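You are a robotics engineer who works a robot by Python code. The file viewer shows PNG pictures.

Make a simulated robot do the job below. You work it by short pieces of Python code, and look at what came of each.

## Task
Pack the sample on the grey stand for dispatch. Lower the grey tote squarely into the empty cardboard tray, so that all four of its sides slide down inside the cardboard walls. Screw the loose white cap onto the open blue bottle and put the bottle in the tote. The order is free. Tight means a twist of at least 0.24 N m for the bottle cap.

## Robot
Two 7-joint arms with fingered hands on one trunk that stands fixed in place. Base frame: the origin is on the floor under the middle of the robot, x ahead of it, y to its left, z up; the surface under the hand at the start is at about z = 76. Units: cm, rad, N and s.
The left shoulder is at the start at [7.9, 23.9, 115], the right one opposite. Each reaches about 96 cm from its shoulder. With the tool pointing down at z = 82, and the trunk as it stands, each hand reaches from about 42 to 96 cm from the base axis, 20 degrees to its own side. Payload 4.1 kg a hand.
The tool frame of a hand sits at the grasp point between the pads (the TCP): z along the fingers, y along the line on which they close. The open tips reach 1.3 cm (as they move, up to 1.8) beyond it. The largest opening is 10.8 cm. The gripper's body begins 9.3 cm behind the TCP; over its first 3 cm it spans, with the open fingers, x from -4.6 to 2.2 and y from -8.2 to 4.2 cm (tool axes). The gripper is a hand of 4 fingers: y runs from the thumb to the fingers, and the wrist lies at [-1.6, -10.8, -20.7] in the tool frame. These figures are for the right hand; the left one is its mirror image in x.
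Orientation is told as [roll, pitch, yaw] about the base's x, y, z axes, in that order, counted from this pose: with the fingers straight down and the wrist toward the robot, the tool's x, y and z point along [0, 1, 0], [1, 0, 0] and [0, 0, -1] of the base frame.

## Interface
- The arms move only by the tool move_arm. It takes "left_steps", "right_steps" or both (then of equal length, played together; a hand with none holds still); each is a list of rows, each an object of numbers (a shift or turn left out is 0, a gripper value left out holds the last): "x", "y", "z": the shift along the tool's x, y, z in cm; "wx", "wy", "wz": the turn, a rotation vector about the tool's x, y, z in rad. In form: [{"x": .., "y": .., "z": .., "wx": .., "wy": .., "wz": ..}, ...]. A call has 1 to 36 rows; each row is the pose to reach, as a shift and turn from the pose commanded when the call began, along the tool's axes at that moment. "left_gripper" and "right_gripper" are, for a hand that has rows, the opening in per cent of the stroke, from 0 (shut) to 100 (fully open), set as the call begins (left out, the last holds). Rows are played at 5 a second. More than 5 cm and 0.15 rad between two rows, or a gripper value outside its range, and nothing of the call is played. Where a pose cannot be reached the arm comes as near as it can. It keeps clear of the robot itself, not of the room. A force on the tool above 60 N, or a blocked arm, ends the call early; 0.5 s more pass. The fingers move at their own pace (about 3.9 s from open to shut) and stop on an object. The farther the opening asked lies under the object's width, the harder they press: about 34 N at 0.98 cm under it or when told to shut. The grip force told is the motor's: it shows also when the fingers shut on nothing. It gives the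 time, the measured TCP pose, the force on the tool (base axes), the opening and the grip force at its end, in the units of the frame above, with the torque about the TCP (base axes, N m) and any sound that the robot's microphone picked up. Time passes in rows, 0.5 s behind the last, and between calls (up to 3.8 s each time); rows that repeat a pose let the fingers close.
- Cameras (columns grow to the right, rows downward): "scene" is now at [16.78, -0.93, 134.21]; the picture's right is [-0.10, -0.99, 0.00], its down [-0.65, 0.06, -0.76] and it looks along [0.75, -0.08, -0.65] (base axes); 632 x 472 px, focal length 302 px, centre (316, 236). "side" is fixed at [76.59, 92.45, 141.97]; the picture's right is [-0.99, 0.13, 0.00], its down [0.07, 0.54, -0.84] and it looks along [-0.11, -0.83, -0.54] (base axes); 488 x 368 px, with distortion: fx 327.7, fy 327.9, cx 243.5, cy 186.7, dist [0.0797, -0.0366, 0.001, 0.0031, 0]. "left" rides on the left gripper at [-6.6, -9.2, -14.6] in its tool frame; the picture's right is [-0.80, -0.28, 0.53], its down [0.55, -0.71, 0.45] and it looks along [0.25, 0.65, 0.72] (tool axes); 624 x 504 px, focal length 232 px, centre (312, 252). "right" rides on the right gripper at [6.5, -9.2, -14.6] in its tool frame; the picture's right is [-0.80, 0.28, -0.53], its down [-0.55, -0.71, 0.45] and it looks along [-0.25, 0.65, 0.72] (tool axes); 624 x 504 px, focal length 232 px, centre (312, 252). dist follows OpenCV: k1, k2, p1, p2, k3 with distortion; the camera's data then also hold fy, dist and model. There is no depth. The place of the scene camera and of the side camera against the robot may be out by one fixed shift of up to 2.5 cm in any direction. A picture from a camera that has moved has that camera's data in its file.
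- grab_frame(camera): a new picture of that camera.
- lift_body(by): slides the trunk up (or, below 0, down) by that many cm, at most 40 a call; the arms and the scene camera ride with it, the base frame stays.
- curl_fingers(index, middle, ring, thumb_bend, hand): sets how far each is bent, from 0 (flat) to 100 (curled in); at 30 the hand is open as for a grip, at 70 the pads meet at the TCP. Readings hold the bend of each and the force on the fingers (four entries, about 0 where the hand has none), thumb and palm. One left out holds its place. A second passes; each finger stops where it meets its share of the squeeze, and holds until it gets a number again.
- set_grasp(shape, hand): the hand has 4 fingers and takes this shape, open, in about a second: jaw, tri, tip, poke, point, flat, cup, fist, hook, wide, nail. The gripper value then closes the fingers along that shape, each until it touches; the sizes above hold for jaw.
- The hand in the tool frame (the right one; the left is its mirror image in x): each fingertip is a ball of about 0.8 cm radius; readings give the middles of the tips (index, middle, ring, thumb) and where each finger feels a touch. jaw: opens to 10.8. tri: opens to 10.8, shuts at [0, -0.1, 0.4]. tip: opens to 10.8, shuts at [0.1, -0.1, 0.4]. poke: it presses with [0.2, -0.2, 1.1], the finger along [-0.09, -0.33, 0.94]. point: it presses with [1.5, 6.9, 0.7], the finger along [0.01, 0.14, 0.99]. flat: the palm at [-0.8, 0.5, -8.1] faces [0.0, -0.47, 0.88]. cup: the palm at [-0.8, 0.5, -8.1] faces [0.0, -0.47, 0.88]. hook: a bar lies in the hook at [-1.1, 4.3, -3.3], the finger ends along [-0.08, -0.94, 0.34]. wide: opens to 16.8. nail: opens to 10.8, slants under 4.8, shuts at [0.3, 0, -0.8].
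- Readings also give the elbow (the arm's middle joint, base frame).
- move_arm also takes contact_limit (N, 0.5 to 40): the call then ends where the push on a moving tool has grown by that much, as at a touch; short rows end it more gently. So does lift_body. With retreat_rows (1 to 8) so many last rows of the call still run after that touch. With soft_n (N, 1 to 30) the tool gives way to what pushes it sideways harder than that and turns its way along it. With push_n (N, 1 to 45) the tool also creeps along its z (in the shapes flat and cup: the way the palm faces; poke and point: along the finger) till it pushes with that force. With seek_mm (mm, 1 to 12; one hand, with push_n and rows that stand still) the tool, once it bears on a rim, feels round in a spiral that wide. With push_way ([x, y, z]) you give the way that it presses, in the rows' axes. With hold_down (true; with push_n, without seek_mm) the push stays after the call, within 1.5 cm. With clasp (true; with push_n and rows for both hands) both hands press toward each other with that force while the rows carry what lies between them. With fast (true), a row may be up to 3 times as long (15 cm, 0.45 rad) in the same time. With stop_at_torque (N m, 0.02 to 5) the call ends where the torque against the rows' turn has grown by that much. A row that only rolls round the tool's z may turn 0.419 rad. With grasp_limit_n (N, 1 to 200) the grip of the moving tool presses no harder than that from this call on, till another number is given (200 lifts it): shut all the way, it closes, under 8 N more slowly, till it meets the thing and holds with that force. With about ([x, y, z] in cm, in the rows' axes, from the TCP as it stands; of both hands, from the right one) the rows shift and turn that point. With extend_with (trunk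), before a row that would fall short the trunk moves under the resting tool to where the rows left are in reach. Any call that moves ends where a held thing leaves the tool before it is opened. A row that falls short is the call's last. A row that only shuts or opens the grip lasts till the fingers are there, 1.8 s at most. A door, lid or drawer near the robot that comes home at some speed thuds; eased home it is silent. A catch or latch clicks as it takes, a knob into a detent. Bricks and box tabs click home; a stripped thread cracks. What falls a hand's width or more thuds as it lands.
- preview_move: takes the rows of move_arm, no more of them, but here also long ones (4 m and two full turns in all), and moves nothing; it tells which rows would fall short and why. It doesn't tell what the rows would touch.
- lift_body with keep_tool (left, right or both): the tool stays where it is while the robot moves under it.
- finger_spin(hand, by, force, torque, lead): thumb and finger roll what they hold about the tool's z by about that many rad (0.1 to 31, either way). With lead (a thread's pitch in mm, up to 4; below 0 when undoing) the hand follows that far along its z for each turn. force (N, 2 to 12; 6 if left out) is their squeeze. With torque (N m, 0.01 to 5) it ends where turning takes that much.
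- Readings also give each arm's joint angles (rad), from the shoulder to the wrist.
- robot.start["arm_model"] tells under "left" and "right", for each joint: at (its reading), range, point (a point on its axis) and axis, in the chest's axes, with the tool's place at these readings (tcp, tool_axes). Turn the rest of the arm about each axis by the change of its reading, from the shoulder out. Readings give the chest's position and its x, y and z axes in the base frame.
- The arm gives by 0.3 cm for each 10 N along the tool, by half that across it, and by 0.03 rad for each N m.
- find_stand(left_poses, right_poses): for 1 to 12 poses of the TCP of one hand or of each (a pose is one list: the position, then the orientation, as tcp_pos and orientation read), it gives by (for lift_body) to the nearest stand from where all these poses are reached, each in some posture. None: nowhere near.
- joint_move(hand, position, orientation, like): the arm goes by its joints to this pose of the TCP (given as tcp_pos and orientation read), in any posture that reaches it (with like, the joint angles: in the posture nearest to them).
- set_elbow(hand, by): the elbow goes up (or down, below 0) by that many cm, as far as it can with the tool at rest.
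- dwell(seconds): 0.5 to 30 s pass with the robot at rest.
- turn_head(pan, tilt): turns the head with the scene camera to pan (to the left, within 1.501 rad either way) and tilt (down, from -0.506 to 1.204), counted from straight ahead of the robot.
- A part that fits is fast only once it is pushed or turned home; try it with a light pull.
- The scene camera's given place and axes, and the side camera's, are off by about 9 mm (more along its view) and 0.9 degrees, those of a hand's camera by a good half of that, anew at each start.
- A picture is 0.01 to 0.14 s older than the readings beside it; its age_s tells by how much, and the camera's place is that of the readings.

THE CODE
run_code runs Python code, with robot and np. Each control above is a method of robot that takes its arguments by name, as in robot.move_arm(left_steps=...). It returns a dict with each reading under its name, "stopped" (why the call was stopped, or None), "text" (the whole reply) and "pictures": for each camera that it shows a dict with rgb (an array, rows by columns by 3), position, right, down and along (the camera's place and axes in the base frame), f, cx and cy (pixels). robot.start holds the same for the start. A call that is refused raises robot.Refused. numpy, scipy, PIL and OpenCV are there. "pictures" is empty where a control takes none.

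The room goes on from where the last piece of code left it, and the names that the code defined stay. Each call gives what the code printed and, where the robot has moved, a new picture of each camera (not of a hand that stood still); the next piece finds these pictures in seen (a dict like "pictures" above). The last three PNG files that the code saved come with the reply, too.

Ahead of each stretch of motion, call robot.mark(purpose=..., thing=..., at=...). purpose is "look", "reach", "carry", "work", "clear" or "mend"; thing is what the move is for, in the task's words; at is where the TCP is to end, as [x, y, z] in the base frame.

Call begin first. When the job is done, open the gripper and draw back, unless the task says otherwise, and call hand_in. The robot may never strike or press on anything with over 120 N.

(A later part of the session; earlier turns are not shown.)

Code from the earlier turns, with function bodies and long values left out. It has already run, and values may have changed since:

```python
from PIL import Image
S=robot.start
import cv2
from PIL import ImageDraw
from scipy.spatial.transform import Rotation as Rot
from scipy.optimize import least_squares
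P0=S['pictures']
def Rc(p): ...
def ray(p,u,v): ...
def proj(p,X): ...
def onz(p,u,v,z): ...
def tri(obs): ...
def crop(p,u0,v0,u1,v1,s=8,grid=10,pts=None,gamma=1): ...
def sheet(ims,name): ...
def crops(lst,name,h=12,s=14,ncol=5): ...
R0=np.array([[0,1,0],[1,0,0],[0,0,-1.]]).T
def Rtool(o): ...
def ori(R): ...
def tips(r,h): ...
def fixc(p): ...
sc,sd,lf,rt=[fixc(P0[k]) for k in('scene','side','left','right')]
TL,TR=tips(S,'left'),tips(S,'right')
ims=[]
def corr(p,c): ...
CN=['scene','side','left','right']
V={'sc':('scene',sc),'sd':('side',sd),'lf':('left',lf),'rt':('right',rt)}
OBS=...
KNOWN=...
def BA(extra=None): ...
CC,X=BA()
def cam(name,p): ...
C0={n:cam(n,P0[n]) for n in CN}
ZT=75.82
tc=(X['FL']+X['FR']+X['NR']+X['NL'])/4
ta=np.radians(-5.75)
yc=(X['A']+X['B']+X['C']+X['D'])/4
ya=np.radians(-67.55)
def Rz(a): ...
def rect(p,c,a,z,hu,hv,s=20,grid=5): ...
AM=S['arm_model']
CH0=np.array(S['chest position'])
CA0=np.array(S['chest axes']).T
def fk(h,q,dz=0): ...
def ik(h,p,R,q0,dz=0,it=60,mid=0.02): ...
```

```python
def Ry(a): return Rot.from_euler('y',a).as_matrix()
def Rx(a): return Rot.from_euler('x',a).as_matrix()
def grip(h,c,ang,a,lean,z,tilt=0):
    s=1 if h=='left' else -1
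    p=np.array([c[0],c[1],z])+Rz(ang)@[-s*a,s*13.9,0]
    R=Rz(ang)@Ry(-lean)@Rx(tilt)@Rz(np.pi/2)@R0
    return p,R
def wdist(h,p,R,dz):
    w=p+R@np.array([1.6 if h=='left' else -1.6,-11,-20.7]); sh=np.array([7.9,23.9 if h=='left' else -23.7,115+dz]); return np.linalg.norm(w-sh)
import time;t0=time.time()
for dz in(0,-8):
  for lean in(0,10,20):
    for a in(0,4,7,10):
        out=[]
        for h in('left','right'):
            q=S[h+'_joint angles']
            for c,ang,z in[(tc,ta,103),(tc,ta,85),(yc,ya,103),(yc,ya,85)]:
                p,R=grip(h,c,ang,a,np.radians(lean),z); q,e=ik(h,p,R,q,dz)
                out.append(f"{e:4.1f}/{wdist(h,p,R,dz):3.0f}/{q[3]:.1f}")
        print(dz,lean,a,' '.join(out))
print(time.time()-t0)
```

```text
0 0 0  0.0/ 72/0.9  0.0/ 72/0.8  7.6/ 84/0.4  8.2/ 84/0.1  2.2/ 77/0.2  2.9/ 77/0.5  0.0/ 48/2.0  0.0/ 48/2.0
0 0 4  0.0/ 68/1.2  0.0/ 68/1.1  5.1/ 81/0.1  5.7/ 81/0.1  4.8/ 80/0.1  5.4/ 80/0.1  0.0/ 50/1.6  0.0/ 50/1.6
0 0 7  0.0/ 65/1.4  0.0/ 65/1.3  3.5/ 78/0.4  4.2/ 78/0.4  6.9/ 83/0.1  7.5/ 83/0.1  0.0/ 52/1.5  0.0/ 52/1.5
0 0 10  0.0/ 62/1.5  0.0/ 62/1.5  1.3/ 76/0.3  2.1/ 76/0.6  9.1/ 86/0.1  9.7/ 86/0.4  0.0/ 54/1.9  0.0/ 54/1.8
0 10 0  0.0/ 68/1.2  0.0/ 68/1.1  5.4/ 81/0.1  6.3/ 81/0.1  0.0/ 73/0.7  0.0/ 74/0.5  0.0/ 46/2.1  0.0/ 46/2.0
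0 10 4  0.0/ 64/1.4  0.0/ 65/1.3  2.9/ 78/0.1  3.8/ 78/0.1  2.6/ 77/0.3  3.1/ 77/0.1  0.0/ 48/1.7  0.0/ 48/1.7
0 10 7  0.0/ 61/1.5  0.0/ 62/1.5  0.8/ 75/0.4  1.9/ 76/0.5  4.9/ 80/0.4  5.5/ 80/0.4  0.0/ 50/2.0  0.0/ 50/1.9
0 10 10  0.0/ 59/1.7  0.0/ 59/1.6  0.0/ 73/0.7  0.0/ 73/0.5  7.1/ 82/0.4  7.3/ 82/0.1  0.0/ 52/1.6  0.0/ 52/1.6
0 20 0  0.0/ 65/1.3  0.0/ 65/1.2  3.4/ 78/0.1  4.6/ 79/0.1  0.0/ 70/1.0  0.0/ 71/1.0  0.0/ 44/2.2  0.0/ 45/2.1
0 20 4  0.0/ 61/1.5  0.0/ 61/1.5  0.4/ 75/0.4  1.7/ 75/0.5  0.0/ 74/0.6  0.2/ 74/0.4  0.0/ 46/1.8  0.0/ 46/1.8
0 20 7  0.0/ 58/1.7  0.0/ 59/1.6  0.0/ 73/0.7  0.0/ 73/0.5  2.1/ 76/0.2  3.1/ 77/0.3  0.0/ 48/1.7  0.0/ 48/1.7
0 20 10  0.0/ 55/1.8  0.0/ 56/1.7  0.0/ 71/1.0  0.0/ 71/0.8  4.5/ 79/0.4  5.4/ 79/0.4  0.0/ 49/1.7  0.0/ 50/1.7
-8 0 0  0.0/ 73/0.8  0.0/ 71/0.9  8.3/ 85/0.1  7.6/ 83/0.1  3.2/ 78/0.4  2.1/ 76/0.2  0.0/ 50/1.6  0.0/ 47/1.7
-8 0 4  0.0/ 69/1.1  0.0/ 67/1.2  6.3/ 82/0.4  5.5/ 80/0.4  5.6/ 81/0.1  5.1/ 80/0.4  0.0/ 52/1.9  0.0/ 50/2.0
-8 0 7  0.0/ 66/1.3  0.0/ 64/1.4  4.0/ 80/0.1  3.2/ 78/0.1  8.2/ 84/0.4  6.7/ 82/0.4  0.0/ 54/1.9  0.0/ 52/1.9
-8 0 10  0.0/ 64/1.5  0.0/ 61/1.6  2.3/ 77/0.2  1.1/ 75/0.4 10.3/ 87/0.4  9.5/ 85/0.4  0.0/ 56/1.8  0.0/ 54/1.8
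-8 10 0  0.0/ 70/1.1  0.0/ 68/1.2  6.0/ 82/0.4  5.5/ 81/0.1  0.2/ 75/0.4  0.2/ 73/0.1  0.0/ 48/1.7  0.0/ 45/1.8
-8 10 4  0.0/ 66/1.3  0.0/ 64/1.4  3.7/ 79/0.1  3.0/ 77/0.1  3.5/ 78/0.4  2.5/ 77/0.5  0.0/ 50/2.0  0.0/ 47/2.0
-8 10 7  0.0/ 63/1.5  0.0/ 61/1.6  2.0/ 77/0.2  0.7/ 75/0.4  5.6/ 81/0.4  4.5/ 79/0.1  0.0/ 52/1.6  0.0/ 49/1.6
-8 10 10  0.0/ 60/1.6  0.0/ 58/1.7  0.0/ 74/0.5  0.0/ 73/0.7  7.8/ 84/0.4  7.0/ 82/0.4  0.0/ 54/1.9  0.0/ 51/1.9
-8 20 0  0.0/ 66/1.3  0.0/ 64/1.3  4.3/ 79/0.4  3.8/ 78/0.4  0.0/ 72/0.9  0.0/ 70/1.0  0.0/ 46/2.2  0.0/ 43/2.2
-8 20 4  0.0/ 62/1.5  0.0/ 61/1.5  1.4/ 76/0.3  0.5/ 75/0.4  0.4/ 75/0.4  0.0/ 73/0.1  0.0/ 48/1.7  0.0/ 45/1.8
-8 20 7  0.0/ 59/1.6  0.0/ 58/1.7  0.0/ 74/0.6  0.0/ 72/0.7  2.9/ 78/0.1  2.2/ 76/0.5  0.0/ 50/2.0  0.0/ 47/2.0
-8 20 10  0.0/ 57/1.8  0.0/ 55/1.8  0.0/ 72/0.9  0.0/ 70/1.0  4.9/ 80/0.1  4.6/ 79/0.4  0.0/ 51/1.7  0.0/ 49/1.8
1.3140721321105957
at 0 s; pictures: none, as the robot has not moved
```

```python
from scipy.spatial.transform import Slerp
from scipy.interpolate import CubicSpline, BSpline
CMD={h:(np.array(S[h+'_tcp_pos'],float),Rtool([0,0,0])) for h in('left','right')}
LAST=S
def rows(h,poses,base=None):
    p0,Rr=base or CMD[h];out=[]
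    for p,R in poses:
        d=Rr.T@(p-p0);w=Rot.from_matrix(Rr.T@R).as_rotvec()
        out.append(dict(zip(['x','y','z','wx','wy','wz'],[round(float(v),4) for v in np.r_[d,w]])))
    return out
def slerp(Ra,Rb,s): return Ra@Rot.from_rotvec(s*Rot.from_matrix(Ra.T@Rb).as_rotvec()).as_matrix()
def ease(n,r=.25):
    t=(np.arange(n)+.5)/n; v=np.minimum(1,np.minimum(t,1-t)/r); s=np.cumsum(v); return s/s[-1]
def curve(pts,ss):
    pts=np.array(pts,float);n=len(pts);k=min(2,n-1)
    kn=np.r_[[0]*k,np.linspace(0,1,n-k+1),[1]*k];b=BSpline(kn,pts,k)
    t=np.linspace(0,1,400);Q=b(t);L=np.r_[0,np.cumsum(np.linalg.norm(np.diff(Q[:,:3],axis=0),axis=1))]
    return b(np.interp(ss,L/max(L[-1],1e-9),t))
def path(a,b,n,via=(),r0=0,r1=1,r=.25):
    ss=ease(n,r);Q=curve([a[0],*via,b[0]],ss)
    return [(q,slerp(a[1],b[1],np.clip((s-r0)/(r1-r0),0,1))) for q,s in zip(Q,ss)]
def steps(a,poses):
    L=[a]+list(poses)
    return round(max(np.linalg.norm(x[0]-y[0]) for x,y in zip(L,L[1:])),2),round(max(Rot.from_matrix(x[1].T@y[1]).magnitude() for x,y in zip(L,L[1:])),3)
def show(r,hs=('left','right')):
    print('t',r.get('time_s'),'stopped:',r['stopped'])
    for h in hs:
        print(h,*[f"{k}={r.get(h+'_'+k)}" for k in('tcp_pos','orientation','wrist_force','ft_torque','gripper_width','gripper_force','finger forces','fingertips','joint angles','elbow')],sep='\n   ')
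        print('   err to cmd',np.array(r[h+'_tcp_pos'])-CMD[h][0],Rot.from_matrix(Rtool(r[h+'_orientation'])@CMD[h][1].T).as_rotvec())
    for k in r:
        if k not in S: print('  *',k,r[k])
    for l in r['text'].splitlines():
        if l.split(':')[0] not in r: print('  >',l)
def go(left=None,right=None,quiet=False,**kw):
    global LAST
    a={}
    if left: a['left_steps']=rows('left',left)
    if right: a['right_steps']=rows('right',right)
    r=robot.move_arm(**a,**kw);LAST=r
    for h,ps in(('left',left),('right',right)):
        if ps:
            if r['stopped'] or 'push_n' in kw or 'soft_n' in kw: CMD[h]=(np.array(r[h+'_tcp_pos'],float),Rtool(r[h+'_orientation']))
            else: CMD[h]=ps[-1]
    if not quiet: show(r,[h for h,ps in(('left',left),('right',right)) if ps])
    return r
def prev(left=None,right=None):
    a={}
    if left: a['left_steps']=rows('left',left)
    if right: a['right_steps']=rows('right',right)
    r=robot.preview_move(**a);print(r['text']);return r
A_,LEAN,TILT=6,np.radians(28),np.radians(6)
for h in('left','right'):
    q=S[h+'_joint angles'];ps=path(CMD[h],grip(h,tc,ta,A_,LEAN,95,TILT),6)
    ps+=[grip(h,c,ang,A_,LEAN,z,TILT) for c,ang,z in[(tc,ta,85),(tc,ta,103),((tc*2+yc)/3,(2*ta+ya)/3,103),((tc+2*yc)/3,(ta+2*ya)/3,103),(yc,ya,103),(yc,ya,85.3)]]
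    for p,R in ps:
        q,e=ik(h,p,R,q);print(h,p.round(1),round(e,2),round(wdist(h,p,R,0),1),q.round(2),fk(h,q)[2][3].round(0))
    prev(**{h:ps})
```

```text
left [ 52.6  44.3 113.9] 0.01 43.7 [ 0.45  1.54  0.11  2.22  1.39 -1.55  0.87] [ 16.  61. 117.]
left [ 57.9  44.  109.5] 0.0 43.0 [ 0.56  1.46 -0.18  2.23  1.06 -1.54  1.25] [ 19.  61. 114.]
left [ 63.1  43.6 105.2] 0.0 44.3 [ 0.66  1.29 -0.41  2.15  0.75 -1.65  1.57] [ 24.  58. 110.]
left [ 68.4  43.3 100.8] 0.0 48.0 [ 0.74  1.1  -0.57  1.99  0.5  -1.76  1.85] [ 29.  54. 105.]
left [73.6 42.9 96.5] 0.0 53.9 [ 0.81  0.91 -0.67  1.73  0.32 -1.82  2.1 ] [ 34.  49. 102.]
left [75.4 42.8 95. ] 0.0 56.2 [ 0.84  0.84 -0.69  1.62  0.28 -1.83  2.19] [ 35.  47. 101.]
left [75.4 42.8 85. ] 0.0 57.7 [ 0.73  0.79 -0.76  1.53  0.19 -1.68  2.28] [34. 46. 97.]
left [ 75.4  42.8 103. ] 0.0 56.3 [ 0.95  0.87 -0.64  1.65  0.34 -1.93  2.11] [ 37.  47. 105.]
left [ 79.5  26.2 103. ] 0.0 56.7 [ 1.07  0.7  -0.76  1.64  0.35 -1.82  2.01] [ 42.  40. 105.]
left [ 83.5   7.8 103. ] 0.0 61.5 [ 1.23  0.46 -0.88  1.43  0.4  -1.59  1.89] [ 46.  30. 107.]
left [ 86.8 -12.5 103. ] 0.0 70.4 [ 1.46  0.12 -0.99  0.89  0.55 -1.18  1.68] [ 46.  15. 112.]
left [ 86.8 -12.5  85.3] 0.0 71.5 [ 1.27  0.01 -1.13  0.68  0.4  -0.9   1.8 ] [ 44.  13. 103.]
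left hand would fall short: row 11, 12 (row 11: the arm would meet the other arm; short by 10.7 cm and 0.192 rad; another posture of the arm reaches the last pose; with extend_with the robot looks for a place from which the rows are in reach)
left fingertips at the last pose, as now bent (base frame): [[92.5, -10.9, 86.1], [92.0, -9.3, 85.2], [91.3, -7.7, 84.7], [80.9, -14.7, 84.4]]
right [ 67.   -3.9 117.8] 0.0 55.8 [ 1.55  0.68 -0.87  1.82  1.09 -1.78  1.19] [ 46. -35. 122.]
right [ 71.    0.2 112.5] 0.0 57.0 [ 1.48  0.62 -0.95  1.75  0.97 -1.51  0.88] [ 46. -33. 118.]
right [ 75.1   4.4 107.3] 0.0 59.8 [ 1.43  0.55 -1.03  1.61  0.93 -1.22  0.54] [ 47. -31. 115.]
right [ 79.1   8.5 102. ] 0.01 64.2 [ 1.42  0.45 -1.1   1.39  1.02 -0.95  0.12] [ 47. -28. 114.]
right [83.2 12.6 96.8] 0.01 70.1 [ 1.46  0.29 -1.14  1.03  1.35 -0.76 -0.53] [ 47. -21. 113.]
right [84.5 13.9 95. ] 0.01 72.3 [ 1.48  0.19 -1.1   0.81  1.51 -0.76 -0.85] [ 47. -17. 113.]
right [84.5 13.9 85. ] 0.01 73.3 [ 1.39  0.07 -1.09  0.6   1.55 -0.67 -1.06] [ 46. -14. 108.]
right [ 84.5  13.9 103. ] 0.01 72.5 [ 1.59  0.23 -1.07  0.81  1.56 -0.85 -0.83] [ 47. -17. 118.]
right [ 77.9  -4.  103. ] 0.0 58.7 [ 1.42  0.78 -1.22  1.67  1.06 -0.86  0.06] [ 44. -39. 117.]
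right [ 71.4 -20.  103. ] 0.01 49.0 [ 1.28  1.13 -1.18  2.03  0.84 -1.04  0.45] [ 36. -51. 118.]
right [ 65.7 -34.2 103. ] 0.0 43.9 [ 1.16  1.41 -1.14  2.2   0.76 -1.16  0.69] [ 28. -57. 120.]
right [ 65.7 -34.2  85.3] 0.01 45.1 [ 0.86  1.25 -1.25  2.06  0.31 -1.01  0.87] [ 28. -56. 110.]
every row is in reach
right fingertips at the last pose, as now bent (base frame): [[70.7, -31.1, 85.2], [71.5, -32.7, 86.1], [72.0, -34.0, 87.3], [60.2, -37.6, 85.0]]
at 0 s; pictures: scene, side
```

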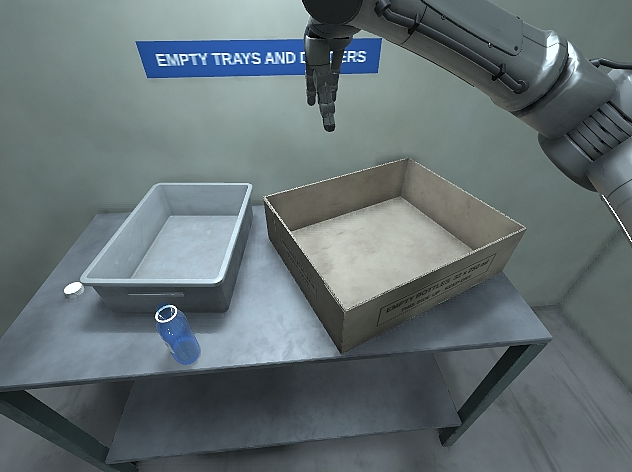

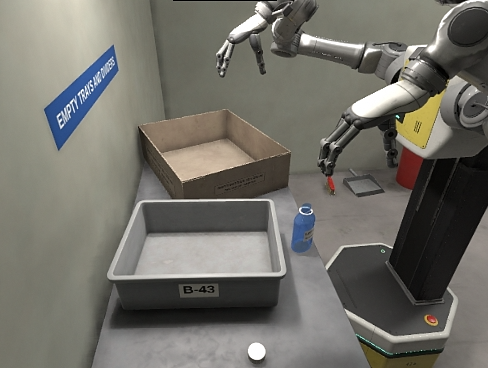

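```python
def plan(A_,LEAN,TILT,c0=tc,c1=yc):
    o={}
    for h in('left','right'):
        ps=path(CMD[h],grip(h,c0,ta,A_,LEAN,95,TILT),8)
        ps+=[grip(h,c0,ta,A_,LEAN,z,TILT) for z in(85,95,103)]
        ps+=[grip(h,c0+(c1-c0)*s,ta+(ya-ta)*s,A_,LEAN,103,TILT) for s in np.arange(1,13)/12]
        ps+=[grip(h,c1,ya,A_,LEAN,z,TILT) for z in(95,85)]
        o[h]=ps
    return o
for a,l,t in[(6,28,6),(5,28,6),(5,24,6),(5,20,6),(5,20,0),(5,15,10),(5,15,0)]:
    print(a,l,t);prev(**plan(a,np.radians(l),np.radians(t)))
```

```text
6 28 6
every row is in reach
left fingertips at the last pose, as now bent (base frame): [[92.5, -10.9, 85.8], [92.0, -9.3, 84.9], [91.3, -7.7, 84.4], [80.9, -14.7, 84.1]]
right fingertips at the last pose, as now bent (base frame): [[70.7, -31.1, 84.9], [71.5, -32.7, 85.8], [72.0, -34.0, 87.0], [60.2, -37.6, 84.7]]
5 28 6
every row is in reach
left fingertips at the last pose, as now bent (base frame): [[92.9, -11.8, 85.8], [92.4, -10.2, 84.9], [91.6, -8.6, 84.4], [81.3, -15.6, 84.1]]
right fingertips at the last pose, as now bent (base frame): [[70.4, -30.2, 84.9], [71.1, -31.7, 85.8], [71.6, -33.0, 87.0], [59.9, -36.6, 84.7]]
5 24 6
every row is in reach
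left fingertips at the last pose, as now bent (base frame): [[92.9, -11.8, 85.8], [92.4, -10.2, 85.0], [91.6, -8.5, 84.6], [81.3, -15.5, 84.1]]
right fingertips at the last pose, as now bent (base frame): [[70.4, -30.2, 84.9], [71.1, -31.8, 85.7], [71.6, -33.2, 86.8], [59.8, -36.6, 84.6]]
5 20 6
right hand would fall short: row 9 (row 9: the arm is stretched; short by 3.8 cm and 0.0 rad; another posture of the arm reaches the last pose; with extend_with the robot looks for a place from which the rows are in reach)
left fingertips at the last pose, as now bent (base frame): [[92.9, -11.9, 85.7], [92.3, -10.2, 85.1], [91.6, -8.5, 84.8], [81.3, -15.5, 84.1]]
right fingertips at the last pose, as now bent (base frame): [[70.3, -30.2, 85.0], [71.1, -31.8, 85.7], [71.7, -33.3, 86.6], [59.8, -36.6, 84.5]]
5 20 0
left hand would fall short: row 25 (row 25: the arm is stretched; short by 3.9 cm and 0.0 rad; the last pose is in reach with the trunk moved by -5.0 cm; with extend_with the robot looks for a place from which the rows are in reach)
right hand would fall short: row 9, 10 (row 9: the arm is stretched; short by 7.0 cm and 0.0 rad; another posture of the arm reaches the last pose; with extend_with the robot looks for a place from which the rows are in reach)
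left fingertips at the last pose, as now bent (base frame): [[93.0, -12.1, 85.1], [92.4, -10.4, 84.5], [91.7, -8.7, 84.2], [81.1, -15.3, 84.7]]
right fingertips at the last pose, as now bent (base frame): [[70.4, -30.4, 84.4], [71.2, -32.0, 85.0], [71.8, -33.5, 86.0], [59.7, -36.4, 85.1]]
5 15 10
left hand would fall short: row 25 (row 25: the arm would meet the robot's body; short by 2.9 cm and 0.0 rad; the last pose is in reach with the trunk moved by -5.0 cm; with extend_with the robot looks for a place from which the rows are in reach)
right hand would fall short: row 8, 9, 10, 11 (row 8: the arm is stretched; short by 0.5 cm and 0.017 rad; another posture of the arm reaches the last pose; with extend_with the robot looks for a place from which the rows are in reach)
left fingertips at the last pose, as now bent (base frame): [[92.9, -11.8, 86.0], [92.3, -10.1, 85.6], [91.5, -8.4, 85.5], [81.3, -15.5, 83.8]]
right fingertips at the last pose, as now bent (base frame): [[70.3, -30.1, 85.5], [71.1, -31.8, 86.0], [71.6, -33.3, 86.8], [59.9, -36.6, 84.0]]
5 15 0
left hand would fall short: row 23, 24, 25 (row 23: the arm is stretched; short by 2.4 cm and 0.035 rad; no clear posture reaches the last pose from here; with extend_with the robot looks for a place from which the rows are in reach)
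right hand would fall short: row 8, 9, 10, 11 (row 8: the arm is stretched; short by 1.4 cm and 0.052 rad; another posture of the arm reaches the last pose; with extend_with the robot looks for a place from which the rows are in reach)
left fingertips at the last pose, as now bent (base frame): [[93.0, -12.1, 85.0], [92.4, -10.3, 84.5], [91.7, -8.6, 84.4], [81.1, -15.3, 84.8]]
right fingertips at the last pose, as now bent (base frame): [[70.4, -30.4, 84.5], [71.2, -32.0, 85.0], [71.8, -33.5, 85.8], [59.7, -36.4, 85.1]]
at 0 s; pictures: scene, side
```

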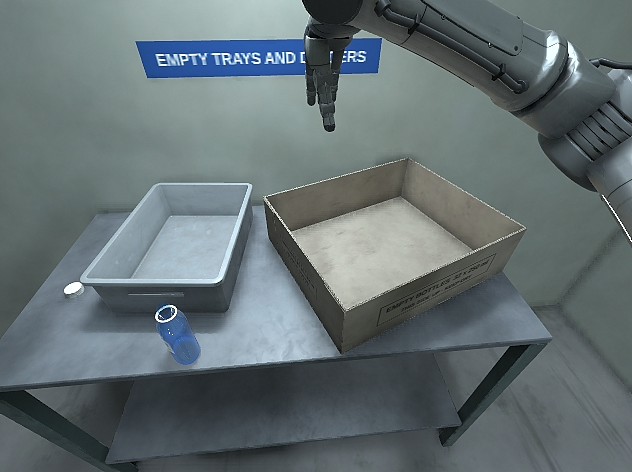

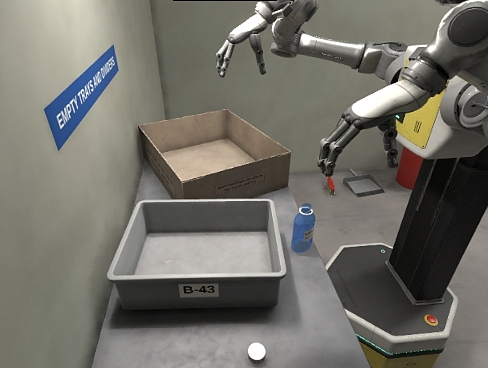

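```python
A_,LEAN,TILT=4.5,np.radians(28),np.radians(6)
H=('left','right')
G=lambda h,c,ang,z: grip(h,c,ang,A_,LEAN,z,TILT)
ps={}
for h in H:
    e=G(h,tc,ta,92.5); ps[h]=path(CMD[h],e,17,via=[e[0]+[-2,0,9]],r1=.92); print(steps(CMD[h],ps[h]))
robot.mark(purpose='reach',thing='grey tote',at=[round(float(v),1) for v in G('right',tc,ta,85.1)[0]])
r=go(**ps,left_gripper=45,right_gripper=45)
print(r['chest position'])
```

```text
(np.float64(2.77), 0.133)
(np.float64(2.99), 0.133)
t 4.6 stopped: None
left
   tcp_pos=[76.75, 42.56, 92.74]
   orientation=[-0.489, -0.089, 1.519]
   wrist_force=[-0.4, -0.5, 0.5]
   ft_torque=[0.02, 0.0, 0.02]
   gripper_width=4.69
   gripper_force=0.1
   finger forces=[0.0, 0.0, 0.1, 0.1, 0.1, 0.0]
   fingertips=[[-0.84, 3.02, 0.39], [1.0, 3.22, 0.56], [2.74, 3.23, 0.02], [0.36, -3.23, 0.32]]
   joint angles=[0.829, 0.803, -0.688, 1.573, 0.237, -1.794, 2.182]
   elbow=[35.51, 46.46, 99.62]
   err to cmd [-0.119 -0.102  0.24 ] [-0.003  0.002 -0.001]
right
   tcp_pos=[82.98, 13.94, 92.71]
   orientation=[-0.489, -0.092, 1.515]
   wrist_force=[-1.0, -0.1, -0.7]
   ft_torque=[-0.01, 0.01, -0.01]
   gripper_width=4.84
   gripper_force=0.1
   finger forces=[0.0, 0.0, 0.0, 0.0, 0.0, 0.1]
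   fingertips=[[0.9, 3.19, 0.43], [-1.02, 3.21, 0.43], [-2.71, 3.29, -0.01], [-0.26, -3.2, 0.25]]
   joint angles=[1.41, 0.25, -1.117, 0.993, 1.37, -0.737, -0.698]
   elbow=[46.78, -20.4, 110.68]
   err to cmd [-0.058 -0.16   0.21 ] [-0.     0.002 -0.005]
  * left joints allow a turn about the tool's z of [6.283, -0.873]
  * right joints allow a turn about the tool's z of [2.094, -0.175]
[0.57, 0.14, 114.67]
at 5 s; pictures: scene, right, left, side
```

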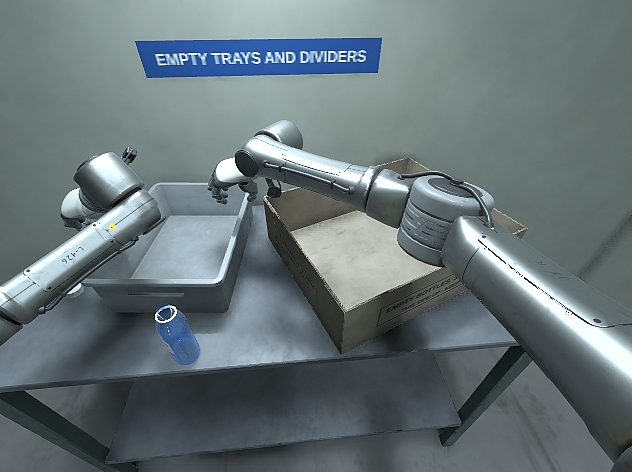

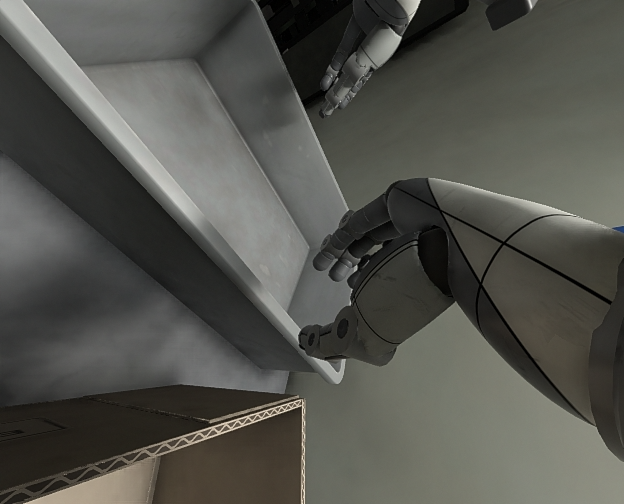

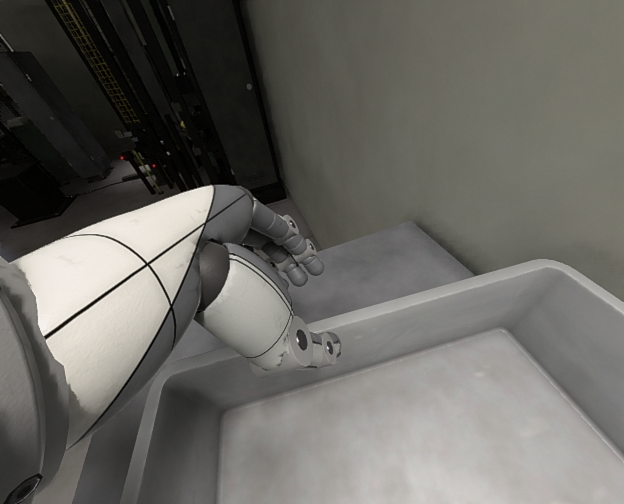

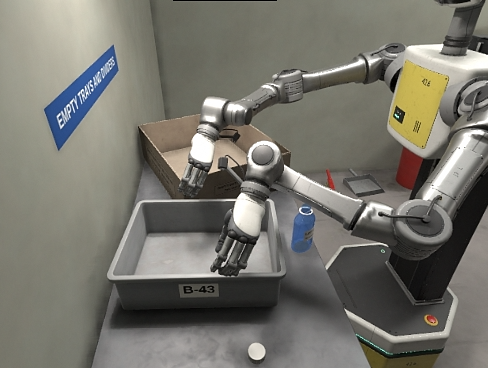

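```python
def box(c,a,hu,hv,z):
    cs=np.array([[hu,hv],[hu,-hv],[-hu,-hv],[-hu,hv],[hu,hv]]);Q=np.vstack([np.linspace(x,y,40) for x,y in zip(cs,cs[1:])])
    return np.c_[Q,0*Q[:,0]]@Rz(a).T+[c[0],c[1],z]
def over(p,pts,s=2,box_=None,gamma=.8):
    pts=pts[(pts-p['position'])@p['along']>1]
    h,w=p['rgb'].shape[:2]
    return crop(p,*(box_ or (0,0,w,h)),s,grid=50 if s<5 else 10,pts=proj(p,pts),gamma=gamma)
P1=dict(seen);R1=r
C1={n:cam(n,seen[n]) for n in CN}
M=np.vstack([box(tc,ta,20,15,87.85),box(tc,ta,18.7,13.75,87.85),box(yc,ya,25.15,20.7,90.83),tips(r,'left'),tips(r,'right')])
over(C1['right'],M).save('a.png');over(C1['left'],M).save('b.png')
sheet([over(C1['scene'],M,6,(190,110,330,240)),over(C1['side'],M,5,(160,90,300,290))],'c.png')
print(C1['right']['position'],C1['left']['position'])
```

```text
[ 69.916   4.561 101.008] [ 75.472  32.55  107.806]
at 5 s; pictures: a.png, b.png, c.png
```

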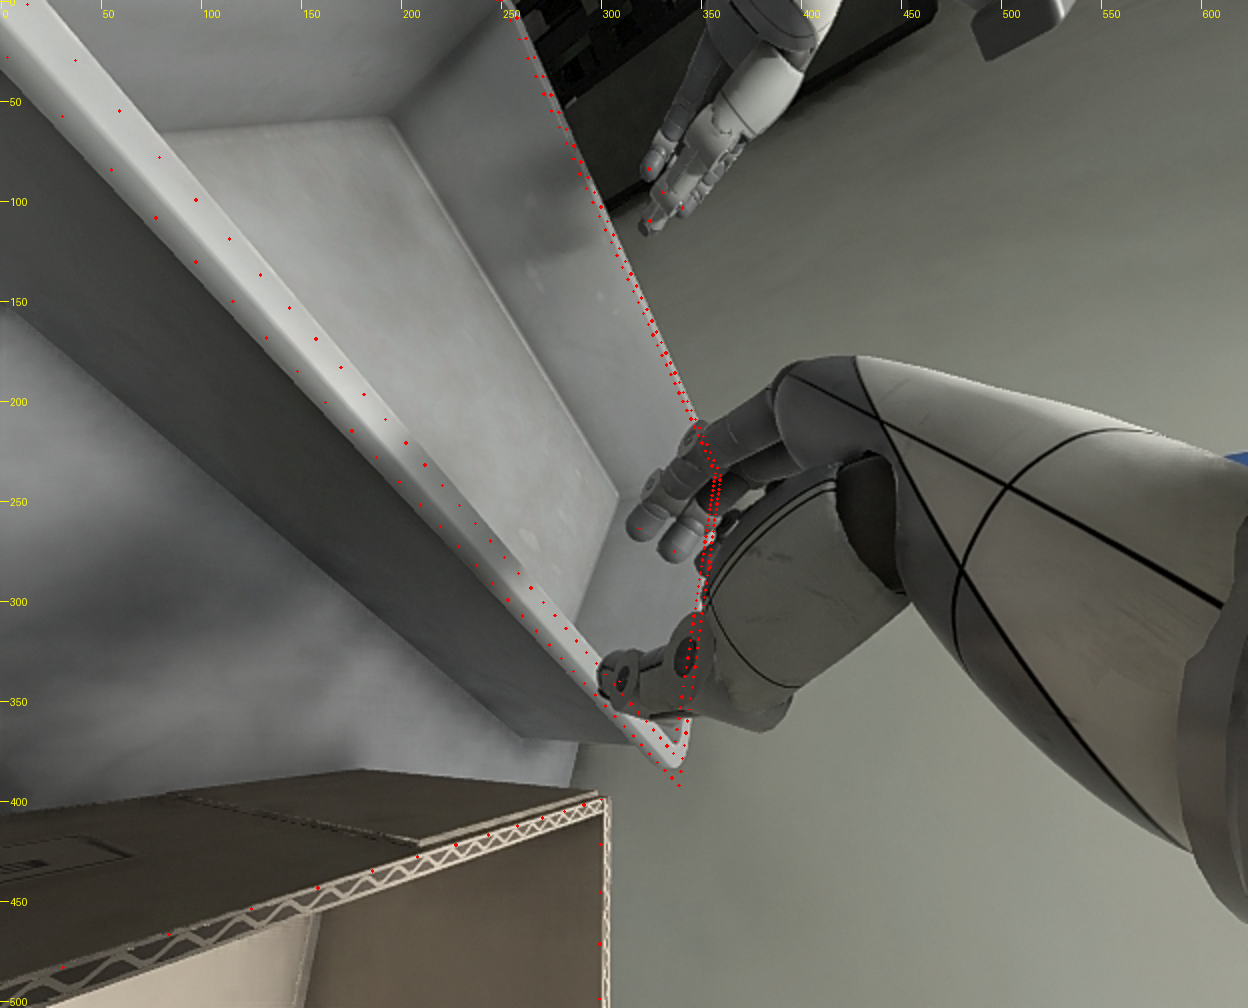

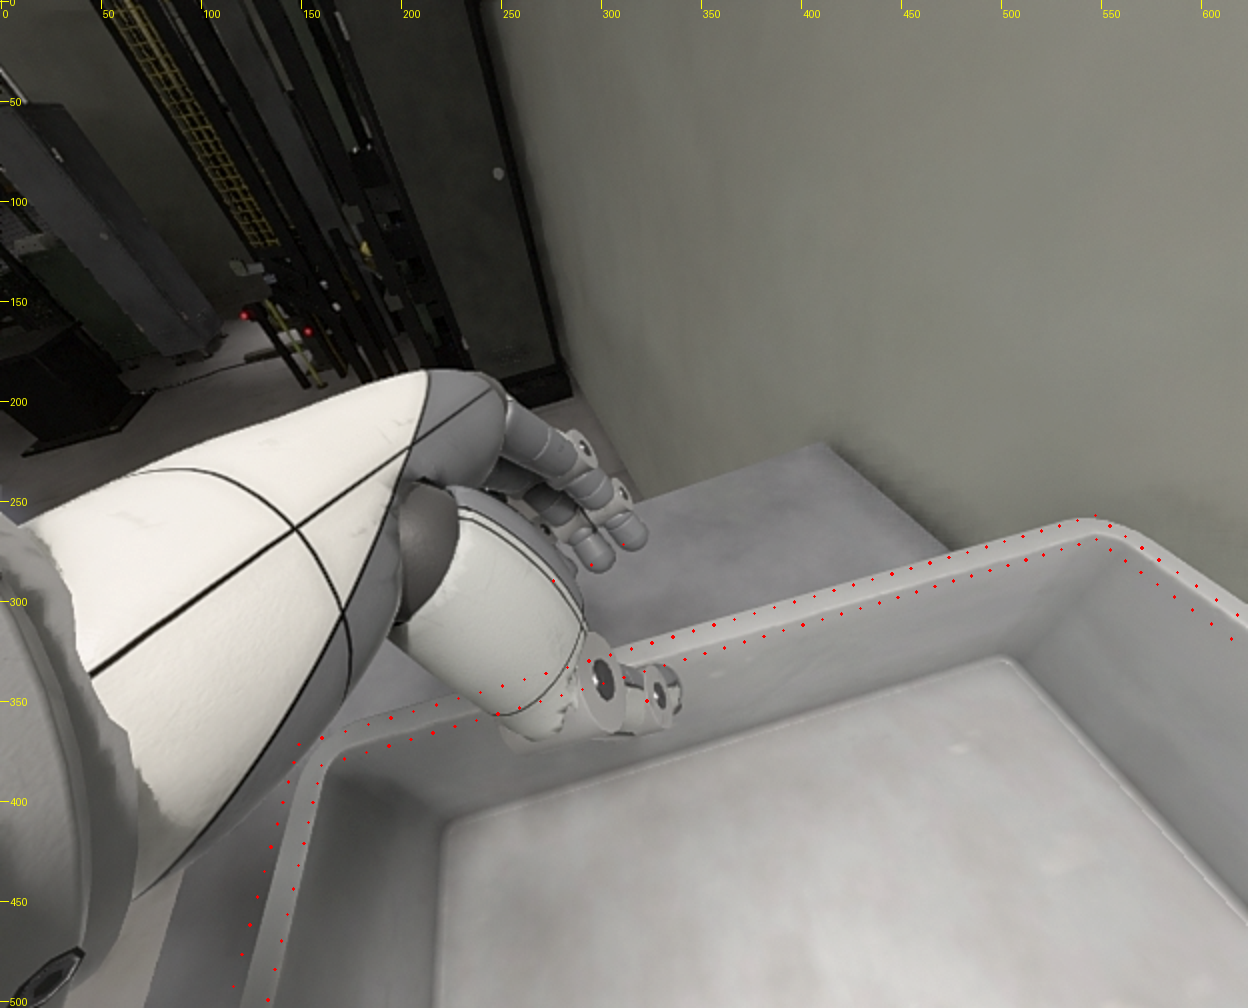

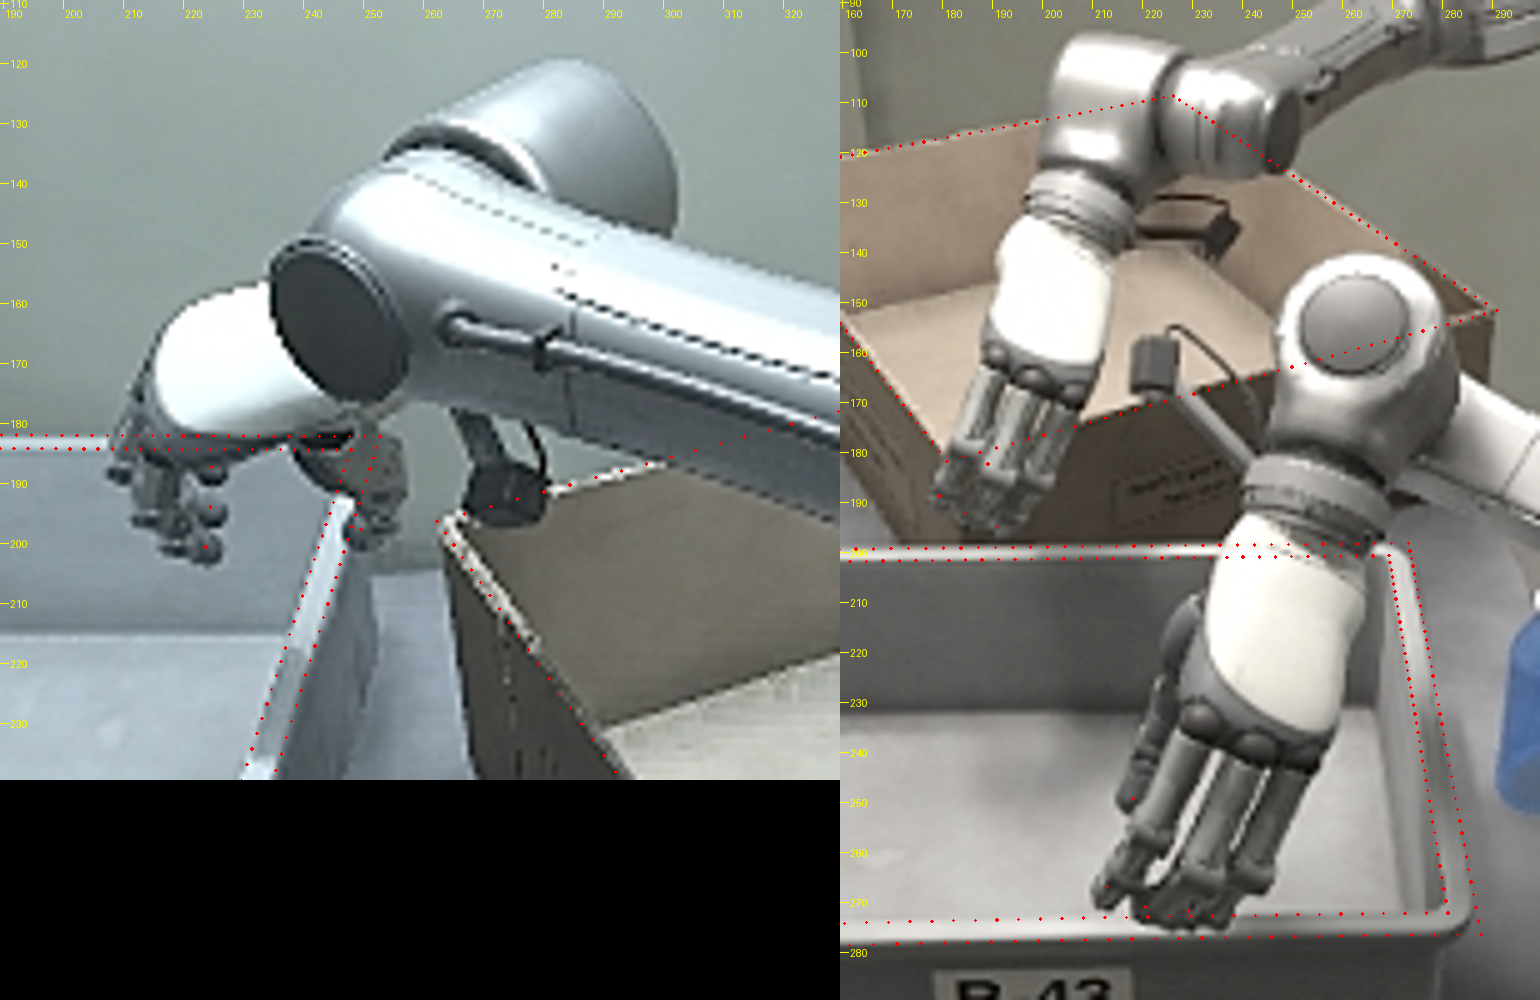

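```python
def sync(r,hs=H):
    for h in hs: CMD[h]=(np.array(r[h+'_tcp_pos'],float),CMD[h][1])
sync(r)
tc=tc+[0.05,0.15,0]
ps={h:path(CMD[h],G(h,tc,ta,85.0),8) for h in H}
prev(**ps)
r=go(**ps,contact_limit=10)
if not r['stopped']:
    r=go(**{h:[CMD[h]]*3 for h in H},left_gripper=0,right_gripper=0)
```

```text
every row is in reach
left fingertips at the last pose, as now bent (base frame): [[77.9, 45.9, 85.2], [76.4, 46.1, 84.3], [74.7, 46.4, 84.0], [76.6, 39.7, 84.2]]
right fingertips at the last pose, as now bent (base frame): [[82.4, 17.6, 84.4], [84.1, 17.4, 85.3], [85.4, 17.4, 86.4], [83.1, 11.1, 84.4]]
t 8.3 stopped: None
left
   tcp_pos=[76.9, 42.58, 84.84]
   orientation=[-0.489, -0.091, 1.519]
   wrist_force=[-0.1, 1.1, -0.1]
   ft_torque=[0.0, 0.0, 0.03]
   gripper_width=4.69
   gripper_force=0.0
   finger forces=[0.0, 0.0, 0.1, 0.1, 0.0, 0.1]
   fingertips=[[-0.84, 3.02, 0.39], [1.0, 3.22, 0.56], [2.74, 3.23, 0.02], [0.36, -3.23, 0.32]]
   joint angles=[0.749, 0.756, -0.737, 1.485, 0.168, -1.669, 2.246]
   elbow=[34.15, 45.15, 96.8]
   err to cmd [-0.019 -0.232 -0.16 ] [-0.001  0.002 -0.001]
right
   tcp_pos=[83.07, 14.37, 84.77]
   orientation=[-0.489, -0.092, 1.515]
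   wrist_force=[0.3, 0.2, 0.2]
   ft_torque=[-0.03, 0.0, -0.02]
   gripper_width=4.84
   gripper_force=0.1
   finger forces=[0.0, 0.0, 0.0, 0.0, 0.0, 0.0]
   fingertips=[[0.9, 3.19, 0.43], [-1.02, 3.21, 0.43], [-2.71, 3.29, -0.01], [-0.26, -3.2, 0.25]]
   joint angles=[1.335, 0.162, -1.145, 0.853, 1.389, -0.642, -0.813]
   elbow=[45.53, -17.76, 106.89]
   err to cmd [-0.018  0.12  -0.23 ] [-0.     0.002 -0.005]
  * left joints allow a turn about the tool's z of [6.283, -1.571]
  * right joints allow a turn about the tool's z of [0.0, -0.175]
t 11.2 stopped: None
left
   tcp_pos=[76.9, 42.62, 84.79]
   orientation=[-0.491, -0.079, 1.515]
   wrist_force=[-1.8, 4.4, 0.5]
   ft_torque=[-0.38, -0.04, -0.23]
   gripper_width=0.0
   gripper_force=33.7
   finger forces=[23.0, 9.5, 4.7, 0.1, 34.2, 0.1]
   fingertips=[[-0.88, 0.48, 0.37], [1.21, 0.29, 0.4], [2.62, 0.23, 0.15], [-0.09, -0.98, 0.29]]
   joint angles=[0.745, 0.759, -0.728, 1.492, 0.176, -1.662, 2.244]
   elbow=[34.35, 45.43, 96.24]
   err to cmd [-0.019 -0.192 -0.21 ] [-0.013  0.001 -0.005]
right
   tcp_pos=[83.01, 14.44, 84.75]
   orientation=[-0.488, -0.095, 1.524]
   wrist_force=[1.3, -1.6, 0.8]
   ft_torque=[0.13, -0.04, 0.17]
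   gripper_width=0.02
   gripper_force=34.9
   finger forces=[18.9, 9.3, 5.6, 0.1, 36.7, 0.0]
   fingertips=[[0.85, 0.3, 0.42], [-1.06, 0.31, 0.44], [-2.79, 0.32, 0.07], [0.09, -0.93, 0.23]]
   joint angles=[1.335, 0.162, -1.14, 0.85, 1.403, -0.644, -0.836]
   elbow=[45.53, -17.76, 106.89]
   err to cmd [-0.078  0.19  -0.25 ] [0.003 0.003 0.005]
  * left_mean force [-0.15, 1.31, -0.12]
  * left_touch [[-1.1, 1.0, -1.51], [1.12, -0.18, 0.21], [2.65, -0.23, 0.0], [-0.11, -0.49, 0.22]]
  * right_mean force [0.23, -0.43, 0.12]
  * right_touch [[0.91, -0.14, 0.41], [-1.07, -0.19, 0.3], [-2.83, -0.23, -0.05], [0.07, -0.49, 0.24]]
  * left joints allow a turn about the tool's z of [6.283, -1.571]
  * right joints allow a turn about the tool's z of [0.0, -0.175]
at 11 s; pictures: scene, right, left, side
```

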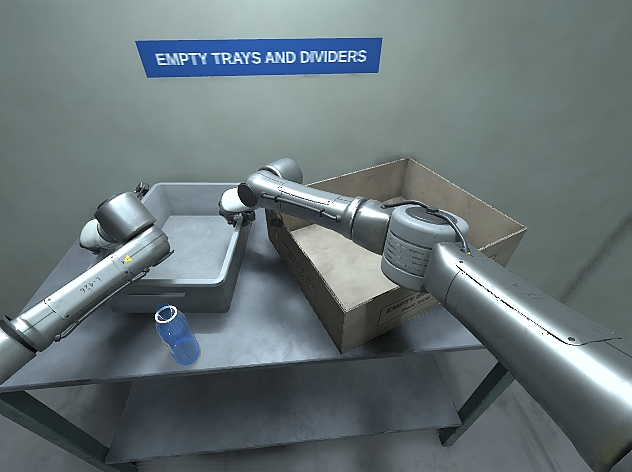

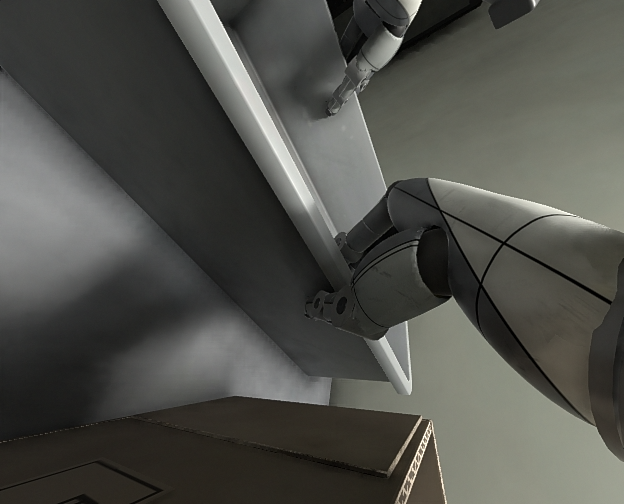

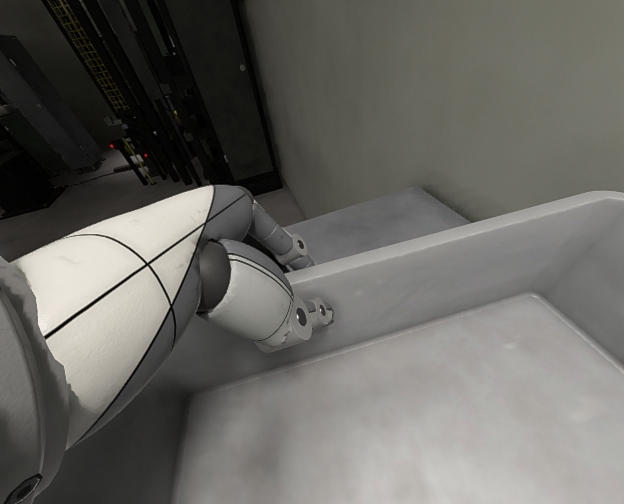

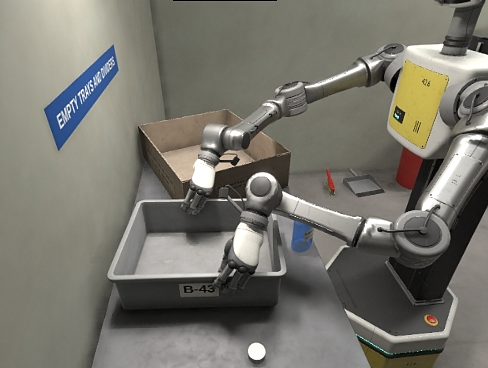

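```python
CMD['left']=(np.array([76.9,42.58,84.82]),CMD['left'][1]);CMD['right']=(np.array([83.07,14.37,84.77]),CMD['right'][1])
TP=(np.array([tc[0],tc[1],ZT]),Rz(ta))
REL={h:(TP[1].T@(CMD[h][0]-TP[0]),TP[1].T@CMD[h][1]) for h in H}
def both(tps): return {h:[(p+R@REL[h][0],R@REL[h][1]) for p,R in tps] for h in H}
T1=(TP[0]+[-1.5,0,19],Rz(ta)); T2=(np.array([yc[0],yc[1],ZT+19]),Rz(ya)); T3=(np.array([yc[0],yc[1],ZT]),Rz(ya))
up=path(TP,T1,12,r=.35)
pv=prev(**both(up+path(T1,T2,16)+path(T2,T3,6)))
if 'every row is in reach' in pv['text']:
    robot.mark(purpose='carry',thing='grey tote',at=[round(float(v),1) for v in both([T3])['right'][0][0]])
    r=go(**both(up));TP=T1
```

```text
every row is in reach
left fingertips at the last pose, as now bent (base frame): [[88.0, -14.4, 85.0], [87.1, -12.8, 84.0], [86.5, -11.4, 83.6], [86.3, -14.4, 84.6]]
right fingertips at the last pose, as now bent (base frame): [[65.1, -32.1, 84.1], [65.8, -33.7, 85.1], [66.3, -35.0, 86.2], [64.2, -33.3, 84.5]]
t 14.1 stopped: None
left
   tcp_pos=[75.58, 42.89, 103.83]
   orientation=[-0.49, -0.078, 1.511]
   wrist_force=[0.5, -2.0, -3.1]
   ft_torque=[-0.42, -0.06, -0.18]
   gripper_width=0.0
   gripper_force=34.1
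   finger forces=[21.5, 8.2, 5.1, 0.0, 36.3, 0.0]
   fingertips=[[-0.86, 0.39, 0.48], [1.22, 0.2, 0.38], [2.7, 0.26, 0.01], [-0.04, -1.08, 0.35]]
   joint angles=[0.949, 0.867, -0.597, 1.667, 0.337, -1.96, 2.082]
   elbow=[37.22, 46.67, 104.96]
   err to cmd [0.18 0.31 0.01] [-0.014  0.002 -0.009]
right
   tcp_pos=[81.49, 14.25, 103.86]
   orientation=[-0.488, -0.094, 1.524]
   wrist_force=[-0.7, 2.6, -6.0]
   ft_torque=[0.1, 0.0, 0.16]
   gripper_width=0.02
   gripper_force=34.5
   finger forces=[18.7, 10.5, 6.1, 0.1, 35.1, 0.1]
   fingertips=[[0.85, 0.3, 0.42], [-1.03, 0.28, 0.44], [-2.74, 0.28, -0.01], [0.09, -0.93, 0.23]]
   joint angles=[1.548, 0.337, -1.091, 1.11, 1.428, -0.855, -0.595]
   elbow=[47.28, -21.7, 117.23]
   err to cmd [-0.08 -0.12  0.09] [0.002 0.003 0.005]
  * left_touch [[-1.03, 0.86, -1.44], [1.26, -0.3, 0.31], [2.6, -0.21, -0.08], [-0.06, -0.55, 0.32]]
  * right_touch [[0.93, -0.15, 0.38], [-0.97, -0.27, 0.41], [-2.7, -0.17, 0.05], [0.09, -0.58, 0.28]]
  * left joints allow a turn about the tool's z of [2.094, -0.698]
  * right joints allow a turn about the tool's z of [2.094, -0.349]
at 14 s; pictures: scene, right, left, side
```

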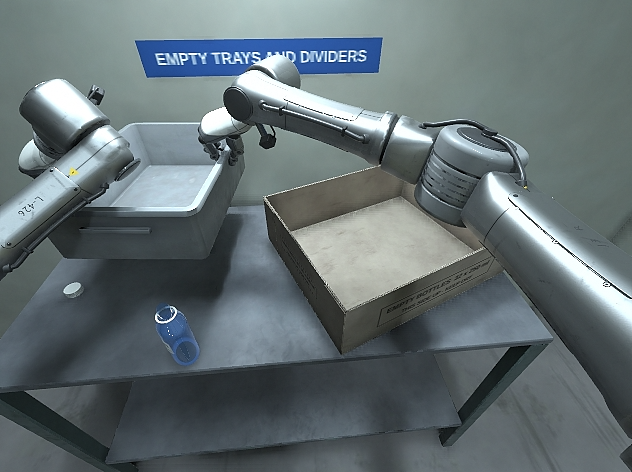

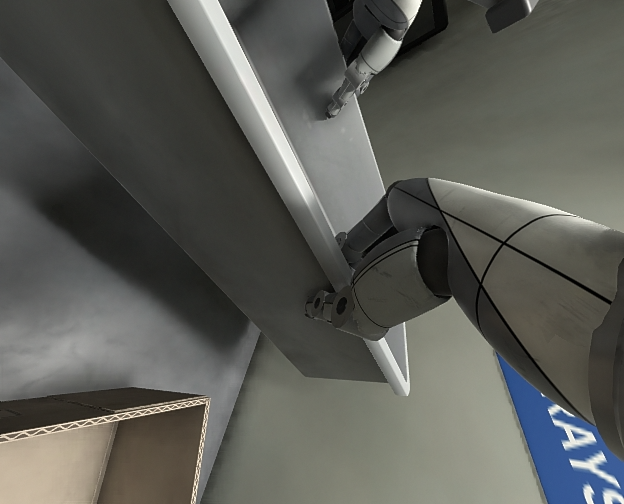

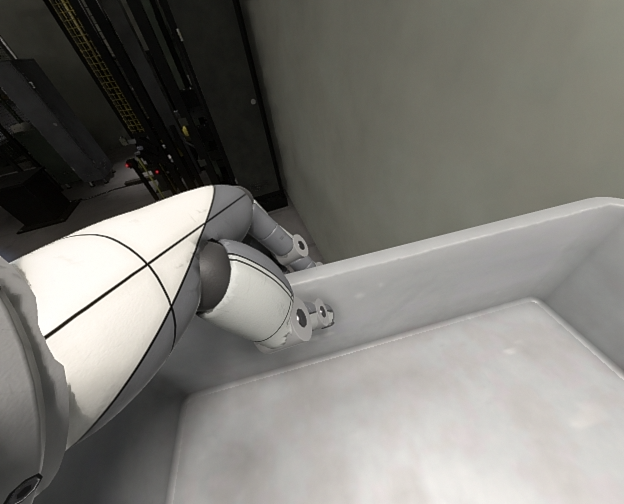

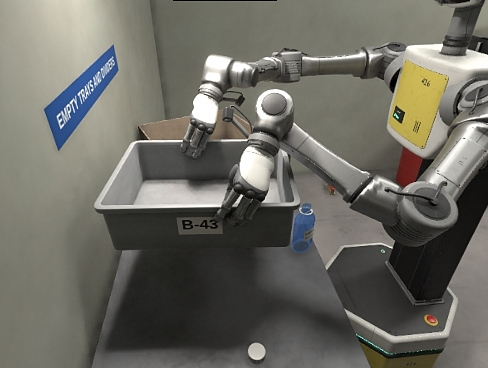

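```python
P2=dict(seen)
tr=path(TP,T2,24,via=[(TP[0]+T2[0])/2+[-3,0,0]],r=.3)
b=both(tr);print([steps(CMD[h],b[h]) for h in H])
pv=prev(**both(tr+path(T2,T3,6)))
if 'every row is in reach' in pv['text']:
    r=go(**b);TP=T2
```

```text
[(np.float64(3.72), 0.064), (np.float64(3.3), 0.064)]
every row is in reach
left fingertips at the last pose, as now bent (base frame): [[87.9, -14.5, 85.0], [87.0, -12.8, 84.0], [86.4, -11.5, 83.7], [86.2, -14.4, 84.6]]
right fingertips at the last pose, as now bent (base frame): [[65.1, -32.1, 84.1], [65.8, -33.7, 85.0], [66.2, -34.9, 86.2], [64.2, -33.3, 84.5]]
t 19.4 stopped: None
left
   tcp_pos=[87.34, -13.89, 103.78]
   orientation=[-0.481, -0.087, 0.436]
   wrist_force=[-1.7, -0.9, -2.9]
   ft_torque=[-0.2, 0.28, -0.27]
   gripper_width=0.0
   gripper_force=33.7
   finger forces=[18.9, 8.9, 4.5, 0.0, 34.7, 0.0]
   fingertips=[[-0.64, 0.35, 0.32], [1.22, 0.2, 0.38], [2.64, 0.19, -0.11], [-0.04, -1.08, 0.35]]
   joint angles=[1.496, 0.072, -0.937, 0.822, 0.538, -1.194, 1.627]
   elbow=[46.01, 13.01, 112.63]
   err to cmd [ 0.203  0.109 -0.04 ] [ 0.007  0.009 -0.004]
right
   tcp_pos=[65.08, -32.77, 103.82]
   orientation=[-0.493, -0.092, 0.448]
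   wrist_force=[1.1, 2.2, -4.9]
   ft_torque=[0.05, -0.17, 0.2]
   gripper_width=0.02
   gripper_force=34.1
   finger forces=[18.9, 10.5, 5.5, 0.0, 34.1, 0.1]
   fingertips=[[0.77, 0.29, 0.39], [-0.93, 0.28, 0.36], [-2.86, 0.33, 0.03], [0.09, -0.93, 0.23]]
   joint angles=[1.073, 1.361, -0.972, 2.243, 0.777, -1.279, 0.653]
   elbow=[28.09, -56.85, 117.52]
   err to cmd [-0.112 -0.002  0.05 ] [-0.002 -0.     0.007]
  * left_touch [[-0.88, 0.91, -1.63], [1.18, -0.33, 0.3], [2.69, -0.31, -0.14], [-0.08, -0.61, 0.35]]
  * right_touch [[0.77, -0.18, 0.43], [-0.92, -0.18, 0.4], [-2.77, -0.27, -0.13], [0.09, -0.57, 0.29]]
  * left joints allow a turn about the tool's z of [1.047, -0.349]
  * right joints allow a turn about the tool's z of [1.047, -2.967]
at 19 s; pictures: scene, right, left, side
```

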